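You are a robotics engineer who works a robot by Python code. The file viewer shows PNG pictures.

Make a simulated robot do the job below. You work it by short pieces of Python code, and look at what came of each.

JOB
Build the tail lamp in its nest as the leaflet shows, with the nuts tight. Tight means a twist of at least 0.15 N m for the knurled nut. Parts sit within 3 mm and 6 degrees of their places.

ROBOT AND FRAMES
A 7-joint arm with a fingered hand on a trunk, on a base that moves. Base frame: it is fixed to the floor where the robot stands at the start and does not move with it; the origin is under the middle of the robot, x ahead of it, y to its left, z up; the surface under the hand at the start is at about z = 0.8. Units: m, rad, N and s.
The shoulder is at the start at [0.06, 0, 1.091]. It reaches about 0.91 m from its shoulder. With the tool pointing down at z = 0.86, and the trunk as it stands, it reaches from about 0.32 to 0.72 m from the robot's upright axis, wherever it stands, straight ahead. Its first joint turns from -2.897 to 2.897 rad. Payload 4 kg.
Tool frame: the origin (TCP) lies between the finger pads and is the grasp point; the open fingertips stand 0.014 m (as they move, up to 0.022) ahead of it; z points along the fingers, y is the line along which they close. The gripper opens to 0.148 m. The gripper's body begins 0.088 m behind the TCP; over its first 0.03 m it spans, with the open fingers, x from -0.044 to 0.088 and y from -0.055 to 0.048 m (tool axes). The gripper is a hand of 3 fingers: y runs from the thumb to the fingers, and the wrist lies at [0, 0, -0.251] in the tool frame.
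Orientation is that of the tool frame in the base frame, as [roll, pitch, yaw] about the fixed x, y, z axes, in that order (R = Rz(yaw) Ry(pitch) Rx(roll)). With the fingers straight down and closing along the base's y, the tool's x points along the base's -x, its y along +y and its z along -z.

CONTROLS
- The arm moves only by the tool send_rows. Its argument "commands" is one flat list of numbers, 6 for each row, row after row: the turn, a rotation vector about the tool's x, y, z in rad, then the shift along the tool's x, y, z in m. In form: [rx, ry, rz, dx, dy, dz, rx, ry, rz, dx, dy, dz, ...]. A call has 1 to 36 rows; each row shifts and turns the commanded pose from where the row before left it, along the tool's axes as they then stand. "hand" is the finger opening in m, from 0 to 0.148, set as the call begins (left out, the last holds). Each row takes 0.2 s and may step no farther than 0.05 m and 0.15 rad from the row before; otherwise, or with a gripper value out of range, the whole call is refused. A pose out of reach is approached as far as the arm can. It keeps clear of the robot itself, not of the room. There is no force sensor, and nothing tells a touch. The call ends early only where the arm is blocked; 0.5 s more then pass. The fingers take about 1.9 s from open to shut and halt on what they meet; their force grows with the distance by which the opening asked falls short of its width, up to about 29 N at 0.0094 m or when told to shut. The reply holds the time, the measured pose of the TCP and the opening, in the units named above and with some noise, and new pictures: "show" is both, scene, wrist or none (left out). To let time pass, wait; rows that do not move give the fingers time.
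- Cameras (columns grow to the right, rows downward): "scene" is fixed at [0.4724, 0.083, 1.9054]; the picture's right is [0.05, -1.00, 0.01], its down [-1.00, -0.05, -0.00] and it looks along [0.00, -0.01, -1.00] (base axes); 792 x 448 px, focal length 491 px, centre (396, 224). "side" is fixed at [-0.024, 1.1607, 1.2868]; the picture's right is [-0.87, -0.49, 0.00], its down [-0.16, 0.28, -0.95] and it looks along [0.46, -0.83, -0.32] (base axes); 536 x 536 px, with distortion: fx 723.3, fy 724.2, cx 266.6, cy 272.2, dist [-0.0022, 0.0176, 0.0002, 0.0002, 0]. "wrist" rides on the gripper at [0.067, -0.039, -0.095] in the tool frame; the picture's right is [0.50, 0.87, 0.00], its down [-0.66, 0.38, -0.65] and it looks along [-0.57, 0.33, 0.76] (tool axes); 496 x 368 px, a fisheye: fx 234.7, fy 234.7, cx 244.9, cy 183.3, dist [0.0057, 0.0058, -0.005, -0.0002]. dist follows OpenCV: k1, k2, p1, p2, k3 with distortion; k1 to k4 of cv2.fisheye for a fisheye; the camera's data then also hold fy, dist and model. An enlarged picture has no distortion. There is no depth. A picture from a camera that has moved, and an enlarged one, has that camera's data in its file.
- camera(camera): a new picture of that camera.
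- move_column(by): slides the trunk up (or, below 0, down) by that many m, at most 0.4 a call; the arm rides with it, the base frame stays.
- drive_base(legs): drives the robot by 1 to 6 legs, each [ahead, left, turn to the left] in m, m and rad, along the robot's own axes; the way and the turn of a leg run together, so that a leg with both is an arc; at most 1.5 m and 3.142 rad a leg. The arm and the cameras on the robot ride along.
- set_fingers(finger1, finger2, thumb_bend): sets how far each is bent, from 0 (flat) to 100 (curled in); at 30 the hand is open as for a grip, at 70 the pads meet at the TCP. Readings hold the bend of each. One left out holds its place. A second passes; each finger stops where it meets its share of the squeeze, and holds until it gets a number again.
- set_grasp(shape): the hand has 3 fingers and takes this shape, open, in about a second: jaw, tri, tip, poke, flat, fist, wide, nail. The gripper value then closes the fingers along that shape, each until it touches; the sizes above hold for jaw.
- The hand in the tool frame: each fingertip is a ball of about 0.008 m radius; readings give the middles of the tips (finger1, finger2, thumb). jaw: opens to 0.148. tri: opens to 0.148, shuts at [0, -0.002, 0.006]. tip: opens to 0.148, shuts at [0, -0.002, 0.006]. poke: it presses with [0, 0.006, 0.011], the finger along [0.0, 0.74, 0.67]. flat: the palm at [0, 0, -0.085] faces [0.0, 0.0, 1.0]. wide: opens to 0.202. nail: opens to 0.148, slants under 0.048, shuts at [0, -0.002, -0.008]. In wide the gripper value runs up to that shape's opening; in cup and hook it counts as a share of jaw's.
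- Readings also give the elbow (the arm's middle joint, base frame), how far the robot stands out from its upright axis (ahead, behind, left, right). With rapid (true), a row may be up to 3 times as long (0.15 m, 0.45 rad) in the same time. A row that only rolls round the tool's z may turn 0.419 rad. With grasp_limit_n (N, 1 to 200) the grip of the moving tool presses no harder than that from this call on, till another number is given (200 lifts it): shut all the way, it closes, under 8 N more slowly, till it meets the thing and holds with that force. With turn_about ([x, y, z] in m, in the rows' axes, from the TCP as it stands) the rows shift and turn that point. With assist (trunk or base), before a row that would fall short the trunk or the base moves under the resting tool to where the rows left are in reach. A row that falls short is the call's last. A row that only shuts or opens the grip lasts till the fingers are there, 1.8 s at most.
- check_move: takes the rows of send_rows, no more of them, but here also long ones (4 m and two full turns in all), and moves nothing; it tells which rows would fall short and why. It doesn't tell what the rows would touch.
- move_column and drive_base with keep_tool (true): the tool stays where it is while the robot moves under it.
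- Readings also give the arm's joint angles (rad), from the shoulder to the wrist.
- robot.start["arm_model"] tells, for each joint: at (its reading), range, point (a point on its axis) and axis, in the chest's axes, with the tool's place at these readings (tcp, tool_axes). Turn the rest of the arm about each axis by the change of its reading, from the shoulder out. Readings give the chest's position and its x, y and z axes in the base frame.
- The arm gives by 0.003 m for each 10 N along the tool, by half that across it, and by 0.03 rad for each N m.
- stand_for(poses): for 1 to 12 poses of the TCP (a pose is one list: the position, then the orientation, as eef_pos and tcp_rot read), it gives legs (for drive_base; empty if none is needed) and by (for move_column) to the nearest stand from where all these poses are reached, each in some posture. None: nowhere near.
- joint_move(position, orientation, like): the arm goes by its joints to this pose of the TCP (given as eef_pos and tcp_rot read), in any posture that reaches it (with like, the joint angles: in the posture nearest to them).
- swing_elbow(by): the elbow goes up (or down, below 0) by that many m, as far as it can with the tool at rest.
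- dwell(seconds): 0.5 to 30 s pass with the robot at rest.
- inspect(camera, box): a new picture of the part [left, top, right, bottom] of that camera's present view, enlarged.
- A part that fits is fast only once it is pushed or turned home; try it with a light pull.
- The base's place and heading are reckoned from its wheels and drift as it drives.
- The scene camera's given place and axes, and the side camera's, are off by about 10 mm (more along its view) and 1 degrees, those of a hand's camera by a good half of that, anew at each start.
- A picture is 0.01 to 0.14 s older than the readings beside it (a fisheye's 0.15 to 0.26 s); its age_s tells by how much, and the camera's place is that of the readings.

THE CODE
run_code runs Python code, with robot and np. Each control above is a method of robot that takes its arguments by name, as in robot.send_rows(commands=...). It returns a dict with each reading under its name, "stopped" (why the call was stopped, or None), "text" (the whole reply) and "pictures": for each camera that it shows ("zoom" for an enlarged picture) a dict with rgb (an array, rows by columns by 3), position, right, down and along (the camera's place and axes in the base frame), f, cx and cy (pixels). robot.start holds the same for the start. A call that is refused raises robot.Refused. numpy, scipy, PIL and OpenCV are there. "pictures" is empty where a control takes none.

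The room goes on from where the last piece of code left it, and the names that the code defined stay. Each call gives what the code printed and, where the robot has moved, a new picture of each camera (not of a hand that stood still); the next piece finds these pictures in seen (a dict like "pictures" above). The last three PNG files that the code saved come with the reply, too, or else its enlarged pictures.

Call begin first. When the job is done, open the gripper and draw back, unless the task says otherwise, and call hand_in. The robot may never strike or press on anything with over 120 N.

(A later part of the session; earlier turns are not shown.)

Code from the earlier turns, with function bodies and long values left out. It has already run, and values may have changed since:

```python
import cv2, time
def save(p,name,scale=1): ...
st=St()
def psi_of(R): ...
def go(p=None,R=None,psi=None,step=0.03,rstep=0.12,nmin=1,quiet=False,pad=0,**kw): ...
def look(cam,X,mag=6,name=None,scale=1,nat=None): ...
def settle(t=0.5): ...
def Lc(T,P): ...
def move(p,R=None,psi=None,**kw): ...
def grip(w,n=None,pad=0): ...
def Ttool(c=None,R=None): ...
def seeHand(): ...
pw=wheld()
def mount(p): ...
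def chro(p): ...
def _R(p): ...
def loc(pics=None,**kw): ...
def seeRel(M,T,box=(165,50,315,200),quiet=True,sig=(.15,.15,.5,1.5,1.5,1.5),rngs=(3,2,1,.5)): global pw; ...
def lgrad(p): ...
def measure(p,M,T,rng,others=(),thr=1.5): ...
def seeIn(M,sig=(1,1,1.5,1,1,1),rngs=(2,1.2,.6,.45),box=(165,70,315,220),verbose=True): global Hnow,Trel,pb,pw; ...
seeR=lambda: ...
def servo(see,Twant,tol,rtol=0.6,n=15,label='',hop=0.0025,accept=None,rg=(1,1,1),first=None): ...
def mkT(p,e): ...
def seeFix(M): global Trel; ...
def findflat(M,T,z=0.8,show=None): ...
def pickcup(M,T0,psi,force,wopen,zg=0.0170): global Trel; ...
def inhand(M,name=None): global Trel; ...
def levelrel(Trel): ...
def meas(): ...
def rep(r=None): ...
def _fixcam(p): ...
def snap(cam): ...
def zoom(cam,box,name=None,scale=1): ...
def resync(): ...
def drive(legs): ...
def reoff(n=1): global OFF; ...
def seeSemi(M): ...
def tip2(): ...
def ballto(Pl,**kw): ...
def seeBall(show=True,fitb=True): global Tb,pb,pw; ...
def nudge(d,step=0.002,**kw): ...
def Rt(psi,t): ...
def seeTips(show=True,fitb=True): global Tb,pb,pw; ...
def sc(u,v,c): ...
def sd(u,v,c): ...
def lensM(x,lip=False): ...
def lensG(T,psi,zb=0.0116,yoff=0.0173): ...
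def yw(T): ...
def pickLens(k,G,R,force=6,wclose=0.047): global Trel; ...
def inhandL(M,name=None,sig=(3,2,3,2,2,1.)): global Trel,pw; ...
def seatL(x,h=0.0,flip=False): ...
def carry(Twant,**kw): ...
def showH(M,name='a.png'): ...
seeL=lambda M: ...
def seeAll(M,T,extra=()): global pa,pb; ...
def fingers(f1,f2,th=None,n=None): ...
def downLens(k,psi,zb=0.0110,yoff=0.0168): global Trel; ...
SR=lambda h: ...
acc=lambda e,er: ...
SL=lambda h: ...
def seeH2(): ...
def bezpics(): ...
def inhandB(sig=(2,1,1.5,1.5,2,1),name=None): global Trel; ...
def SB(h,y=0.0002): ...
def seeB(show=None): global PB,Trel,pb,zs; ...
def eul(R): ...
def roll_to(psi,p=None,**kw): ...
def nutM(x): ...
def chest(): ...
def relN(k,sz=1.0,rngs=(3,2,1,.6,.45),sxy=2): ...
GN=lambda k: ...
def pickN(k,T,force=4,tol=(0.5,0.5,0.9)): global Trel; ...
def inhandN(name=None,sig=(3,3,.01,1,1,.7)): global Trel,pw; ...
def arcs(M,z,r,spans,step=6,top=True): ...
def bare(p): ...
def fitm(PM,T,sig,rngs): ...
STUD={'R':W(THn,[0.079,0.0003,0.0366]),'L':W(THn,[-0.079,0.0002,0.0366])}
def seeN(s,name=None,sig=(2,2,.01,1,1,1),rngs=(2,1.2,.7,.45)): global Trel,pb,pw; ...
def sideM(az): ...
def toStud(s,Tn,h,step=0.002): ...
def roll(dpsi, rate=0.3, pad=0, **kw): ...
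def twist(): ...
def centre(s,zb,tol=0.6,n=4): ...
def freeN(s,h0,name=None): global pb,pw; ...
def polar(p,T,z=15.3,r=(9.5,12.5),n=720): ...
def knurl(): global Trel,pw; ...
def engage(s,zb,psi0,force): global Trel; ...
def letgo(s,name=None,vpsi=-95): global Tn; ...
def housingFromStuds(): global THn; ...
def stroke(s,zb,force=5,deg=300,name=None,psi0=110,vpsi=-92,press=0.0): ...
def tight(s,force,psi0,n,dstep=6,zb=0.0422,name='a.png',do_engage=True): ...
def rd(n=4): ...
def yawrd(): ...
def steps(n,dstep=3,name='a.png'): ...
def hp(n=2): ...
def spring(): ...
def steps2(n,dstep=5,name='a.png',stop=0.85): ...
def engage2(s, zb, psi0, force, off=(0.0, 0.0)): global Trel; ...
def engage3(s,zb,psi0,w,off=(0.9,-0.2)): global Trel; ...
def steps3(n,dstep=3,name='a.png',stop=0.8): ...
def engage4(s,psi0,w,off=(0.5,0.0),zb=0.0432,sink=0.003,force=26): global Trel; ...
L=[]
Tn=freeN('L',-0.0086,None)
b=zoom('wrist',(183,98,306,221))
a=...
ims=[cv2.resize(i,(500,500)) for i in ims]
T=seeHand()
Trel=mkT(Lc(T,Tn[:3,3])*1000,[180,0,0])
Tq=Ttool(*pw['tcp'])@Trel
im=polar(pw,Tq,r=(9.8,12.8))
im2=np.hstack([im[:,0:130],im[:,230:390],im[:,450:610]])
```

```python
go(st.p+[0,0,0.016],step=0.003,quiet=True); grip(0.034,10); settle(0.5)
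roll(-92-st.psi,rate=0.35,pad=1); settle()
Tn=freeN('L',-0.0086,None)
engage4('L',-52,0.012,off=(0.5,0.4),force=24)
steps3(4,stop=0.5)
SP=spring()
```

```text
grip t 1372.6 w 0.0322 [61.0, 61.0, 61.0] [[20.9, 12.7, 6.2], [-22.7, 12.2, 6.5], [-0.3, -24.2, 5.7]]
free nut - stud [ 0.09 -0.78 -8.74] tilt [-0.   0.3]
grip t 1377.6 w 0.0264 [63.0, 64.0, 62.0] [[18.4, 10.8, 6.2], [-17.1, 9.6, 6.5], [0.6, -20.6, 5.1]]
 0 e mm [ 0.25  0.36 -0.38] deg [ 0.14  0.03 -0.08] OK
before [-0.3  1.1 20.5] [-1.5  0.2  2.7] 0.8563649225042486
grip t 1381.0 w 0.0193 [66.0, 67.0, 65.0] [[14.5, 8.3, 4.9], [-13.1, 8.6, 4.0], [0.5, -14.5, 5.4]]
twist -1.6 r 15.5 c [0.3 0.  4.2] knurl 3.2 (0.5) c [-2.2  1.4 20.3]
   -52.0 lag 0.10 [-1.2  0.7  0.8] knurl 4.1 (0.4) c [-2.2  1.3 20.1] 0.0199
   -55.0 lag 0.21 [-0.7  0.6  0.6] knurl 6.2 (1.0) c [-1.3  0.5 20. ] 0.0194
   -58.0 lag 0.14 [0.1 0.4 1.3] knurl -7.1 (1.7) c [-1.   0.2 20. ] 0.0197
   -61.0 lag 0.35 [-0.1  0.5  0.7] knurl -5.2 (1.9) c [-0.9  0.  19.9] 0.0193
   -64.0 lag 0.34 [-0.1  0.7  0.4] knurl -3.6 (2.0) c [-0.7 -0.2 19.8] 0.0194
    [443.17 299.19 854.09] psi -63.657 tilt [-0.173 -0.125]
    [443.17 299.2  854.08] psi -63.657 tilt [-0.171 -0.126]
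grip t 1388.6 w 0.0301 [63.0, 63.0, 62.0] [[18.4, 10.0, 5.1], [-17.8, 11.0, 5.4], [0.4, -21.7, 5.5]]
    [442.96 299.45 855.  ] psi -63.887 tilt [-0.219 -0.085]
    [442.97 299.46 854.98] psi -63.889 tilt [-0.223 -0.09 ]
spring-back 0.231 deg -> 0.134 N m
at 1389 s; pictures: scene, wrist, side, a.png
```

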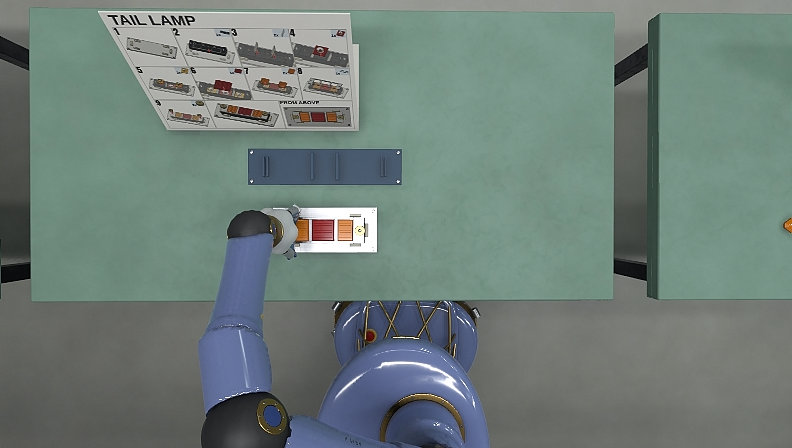

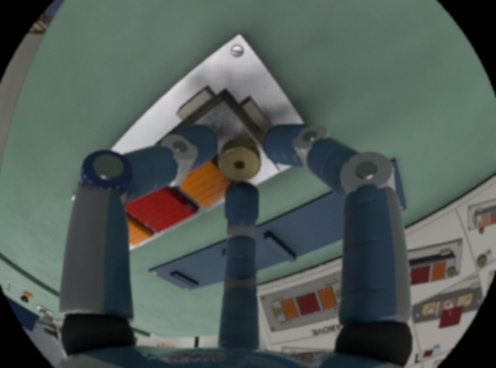

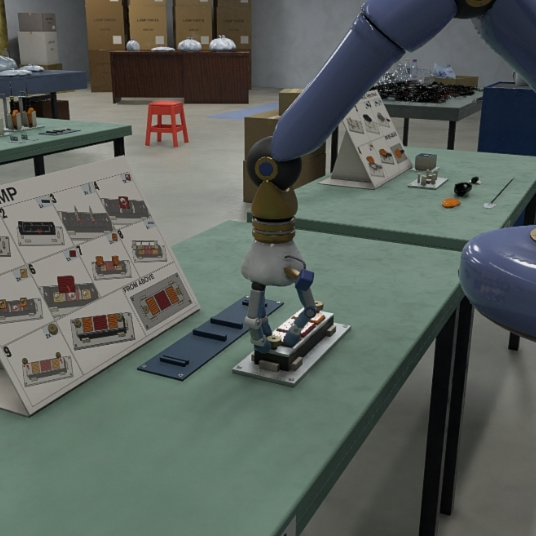

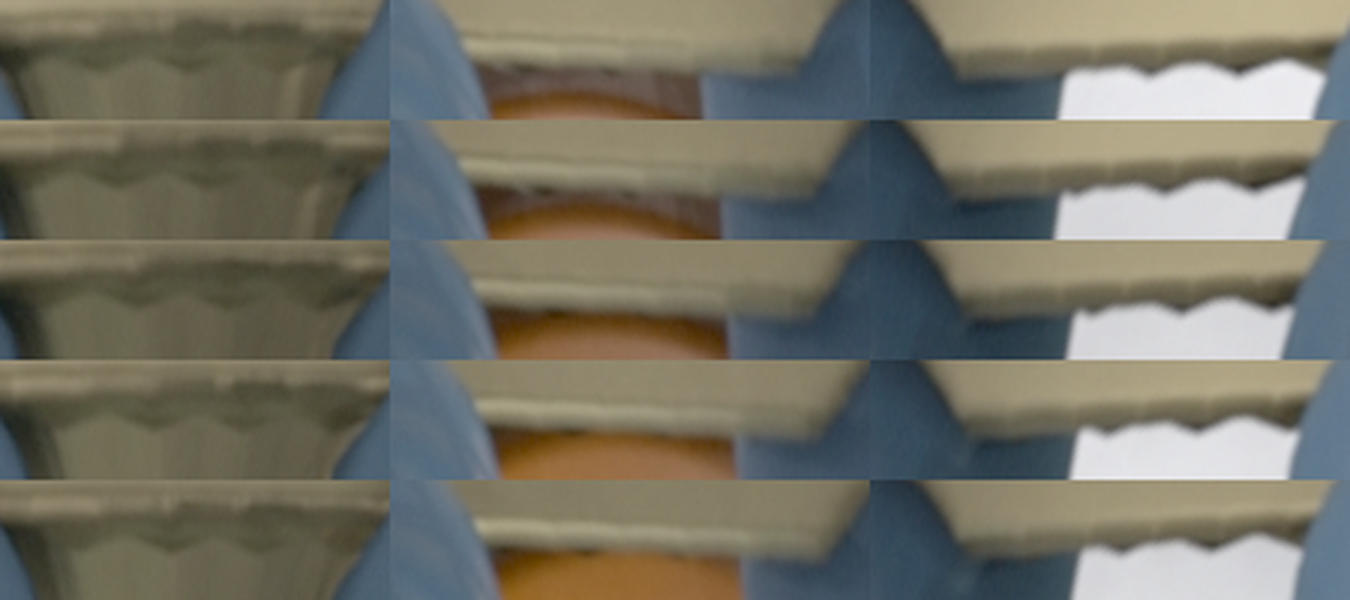

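```python
go(st.p+[0,0,0.016],step=0.003,quiet=True); grip(0.05,10); settle(0.5)
go(st.p+[0,0,0.06],step=0.015,quiet=True)
roll(-92-st.psi,rate=0.35,pad=1)
move([0.446,0.22,0.95],psi=-92,step=0.02,pad=2,quiet=True); settle()
w=zoom('wrist',(150,60,340,250)); save(w['rgb'],'s3.png',2)
move([0.52,-0.10,0.98],psi=-90,step=0.03,pad=2,quiet=True); st.psi=-90.; grip(0.148,200); settle(1.0)
a=look('side',np.array([0.4459,0.2207,0.825]),4.5); save(a['rgb'],'s1.png',2)
b=look('scene',np.array([0.4459,0.2207,0.83]),6); save(b['rgb'],'s2.png',2)
```

```text
grip t 1391.5 w 0.0507 [57.0, 57.0, 56.0] [[28.5, 17.2, 5.7], [-28.1, 16.1, 6.4], [-0.3, -32.8, 6.9]]
grip t 1400.5 w 0.1466 [30.0, 30.0, 31.0] [[70.6, 40.9, 6.4], [-70.9, 40.6, 6.6], [0.1, -82.1, 6.1]]
at 1401 s; pictures: scene, wrist, side, s3.png, s1.png, s2.png
```

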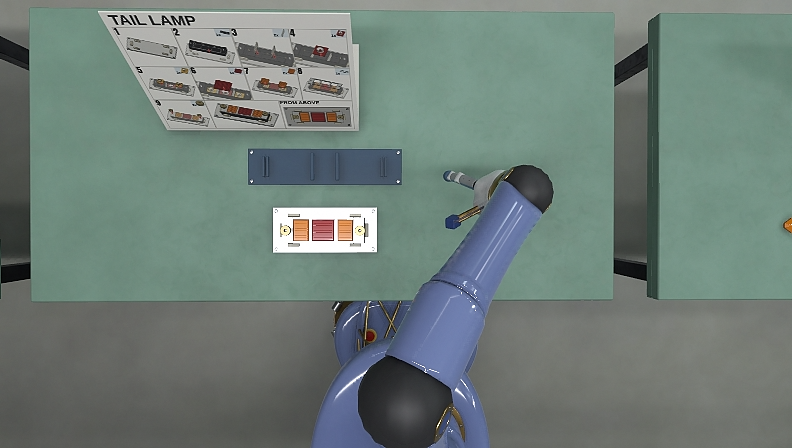

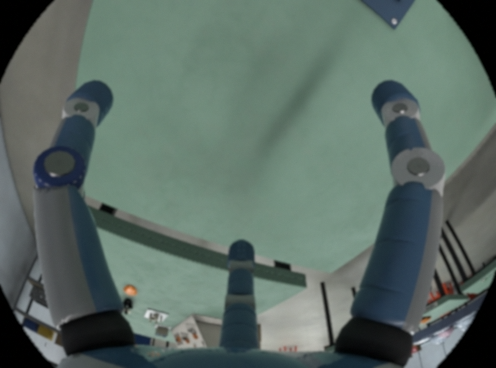

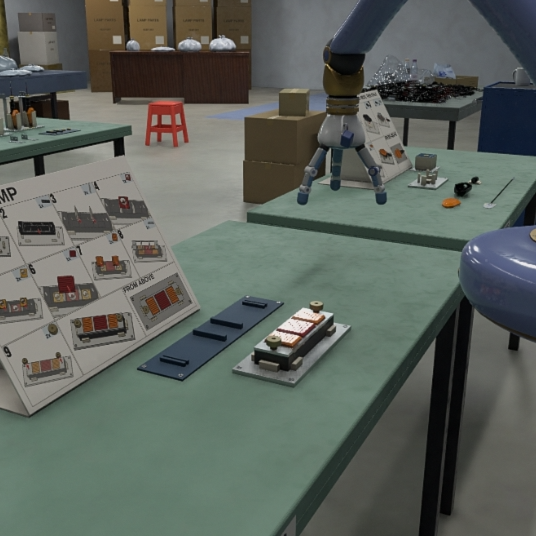

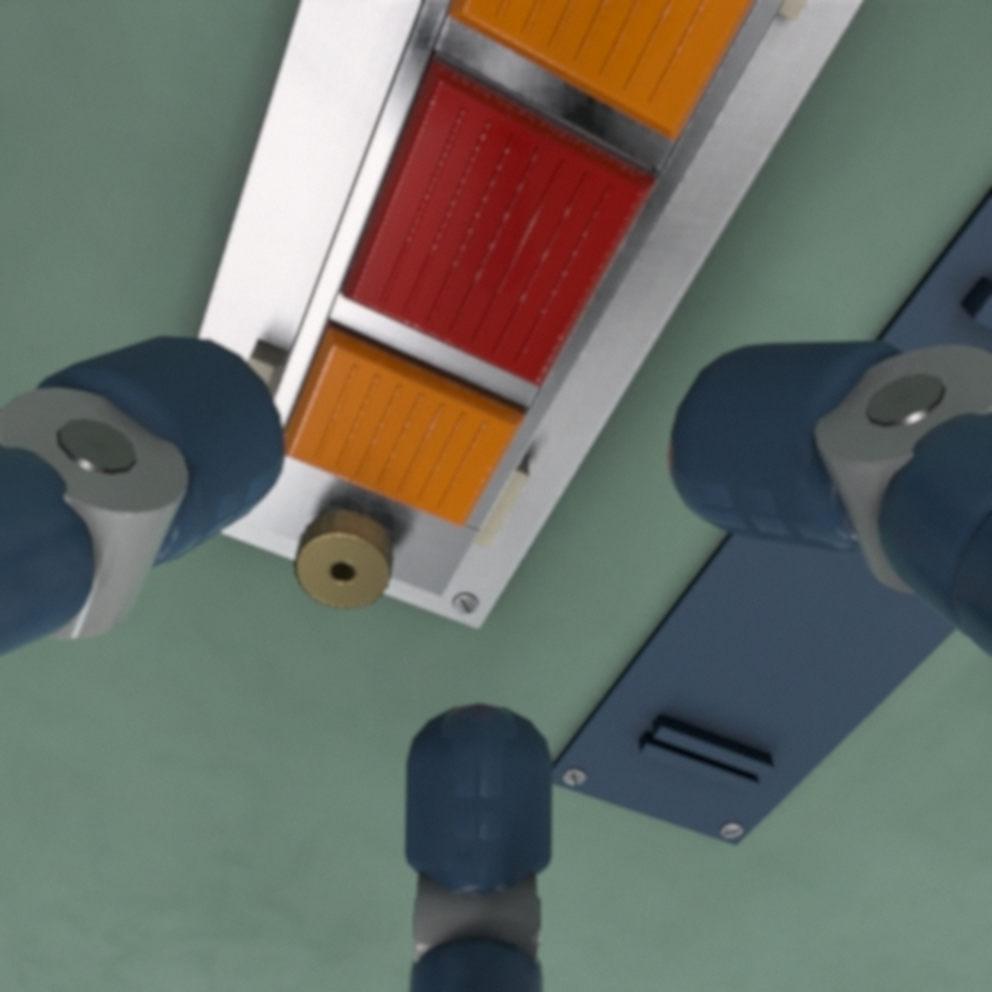

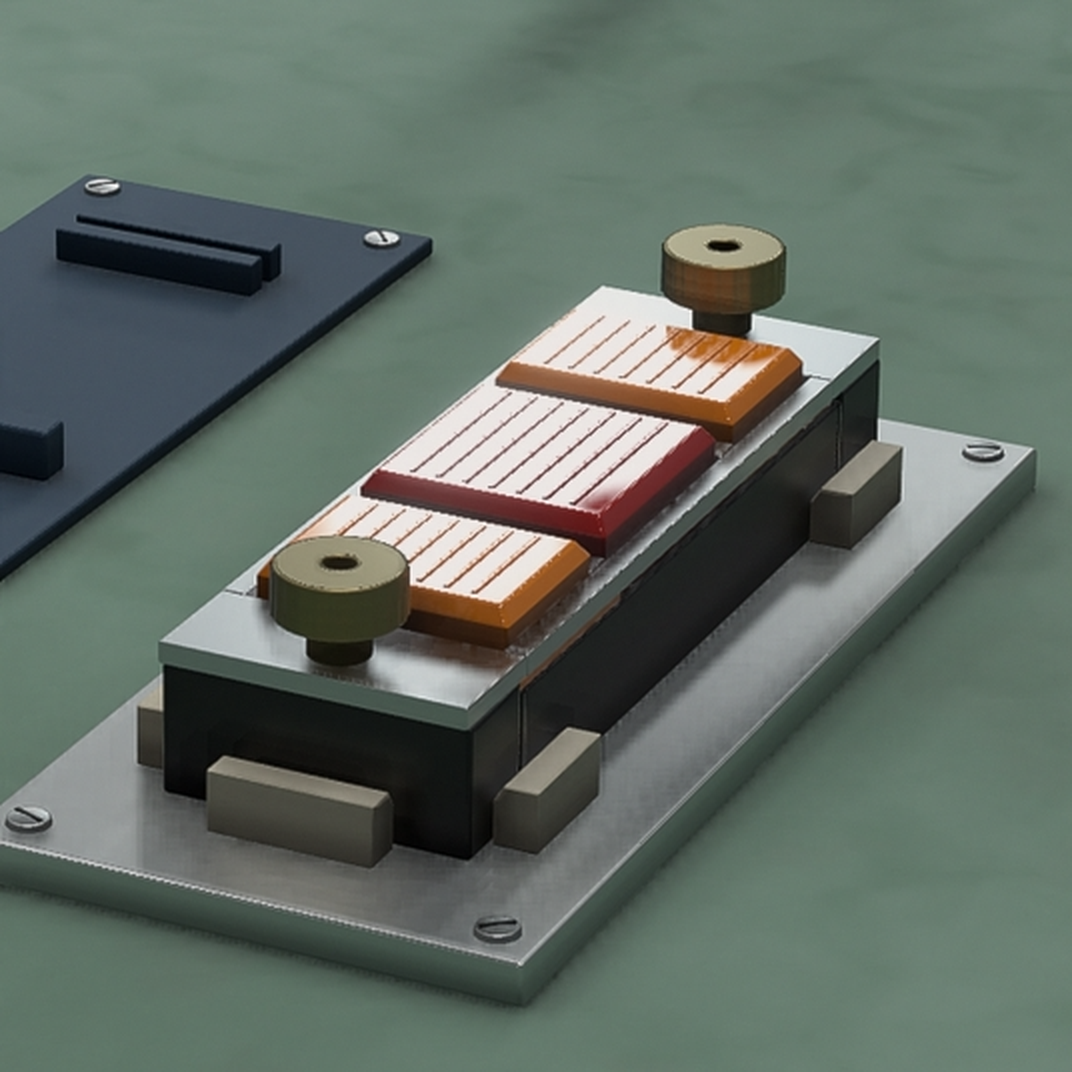

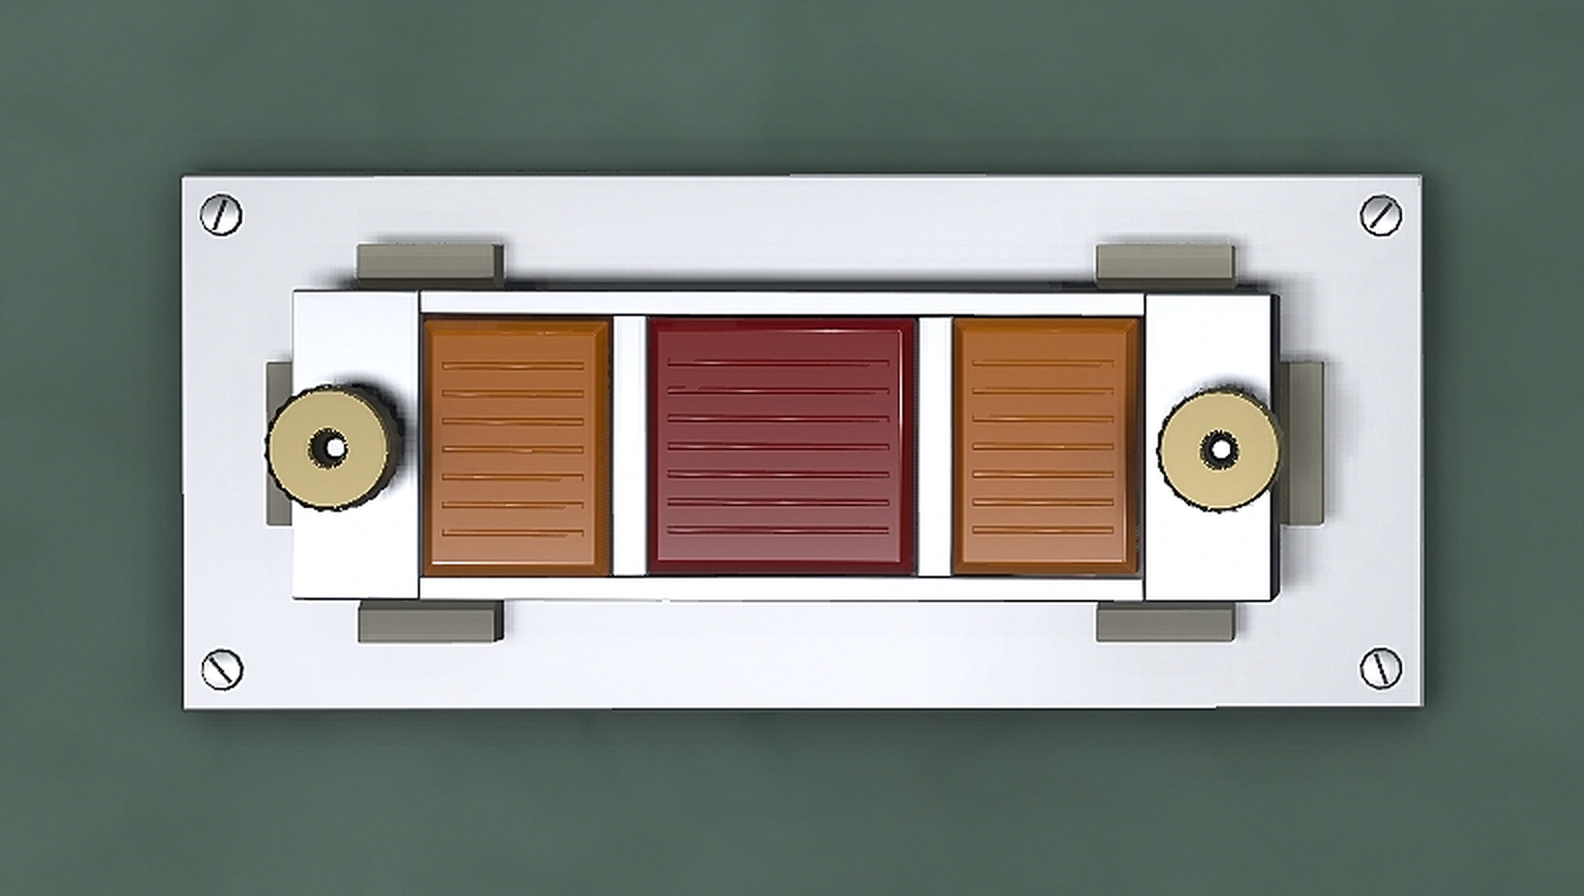

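```python
l=zoom('scene',(150,70,370,135)); save(l['rgb'],'s1.png',2)
s0=robot.start['pictures']['scene']['rgb']; s1=robot.camera(camera='scene')['pictures']['scene']['rgb']
save(np.vstack([s0,s1]),'s2.png',1)
l=zoom('side',(0,270,210,400)); save(l['rgb'],'s3.png',2)
```

```text
at 1401 s; pictures: s1.png, s2.png, s3.png
```

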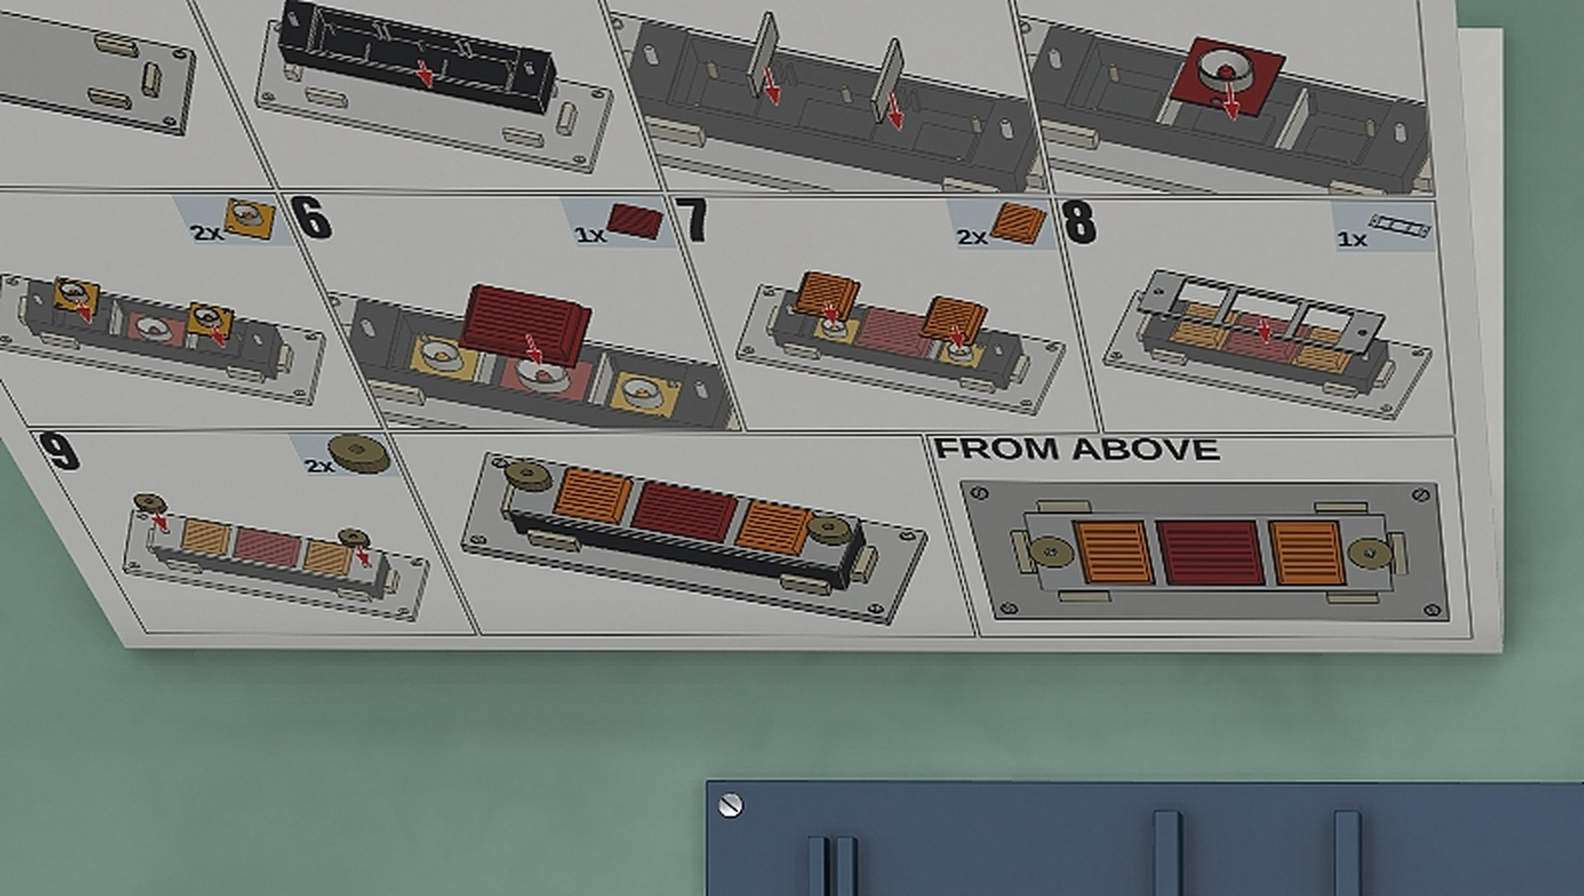

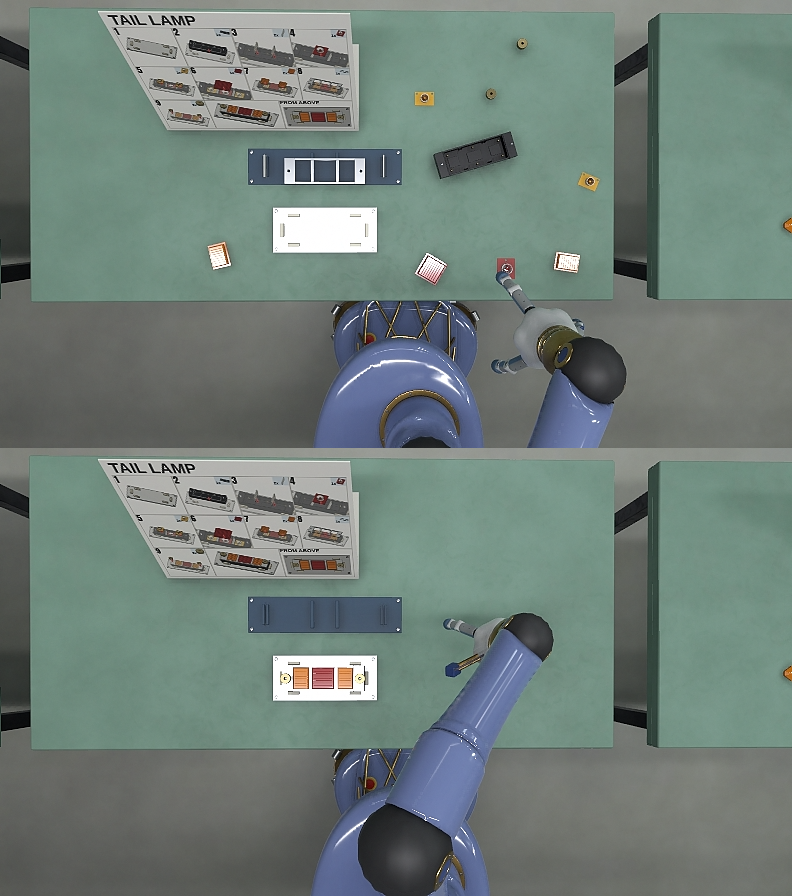

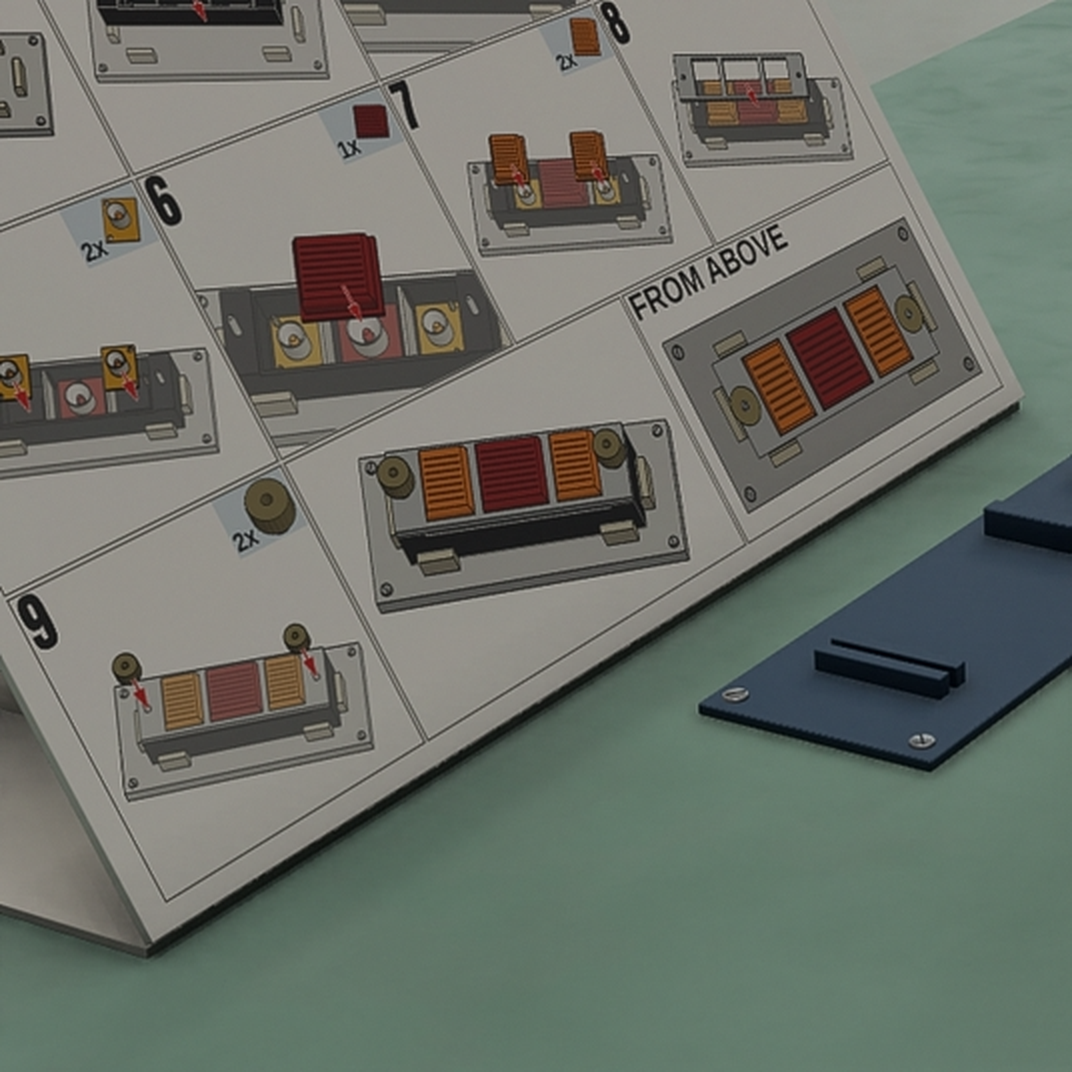

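Request:
hand_in()

```text
Handed in.
```

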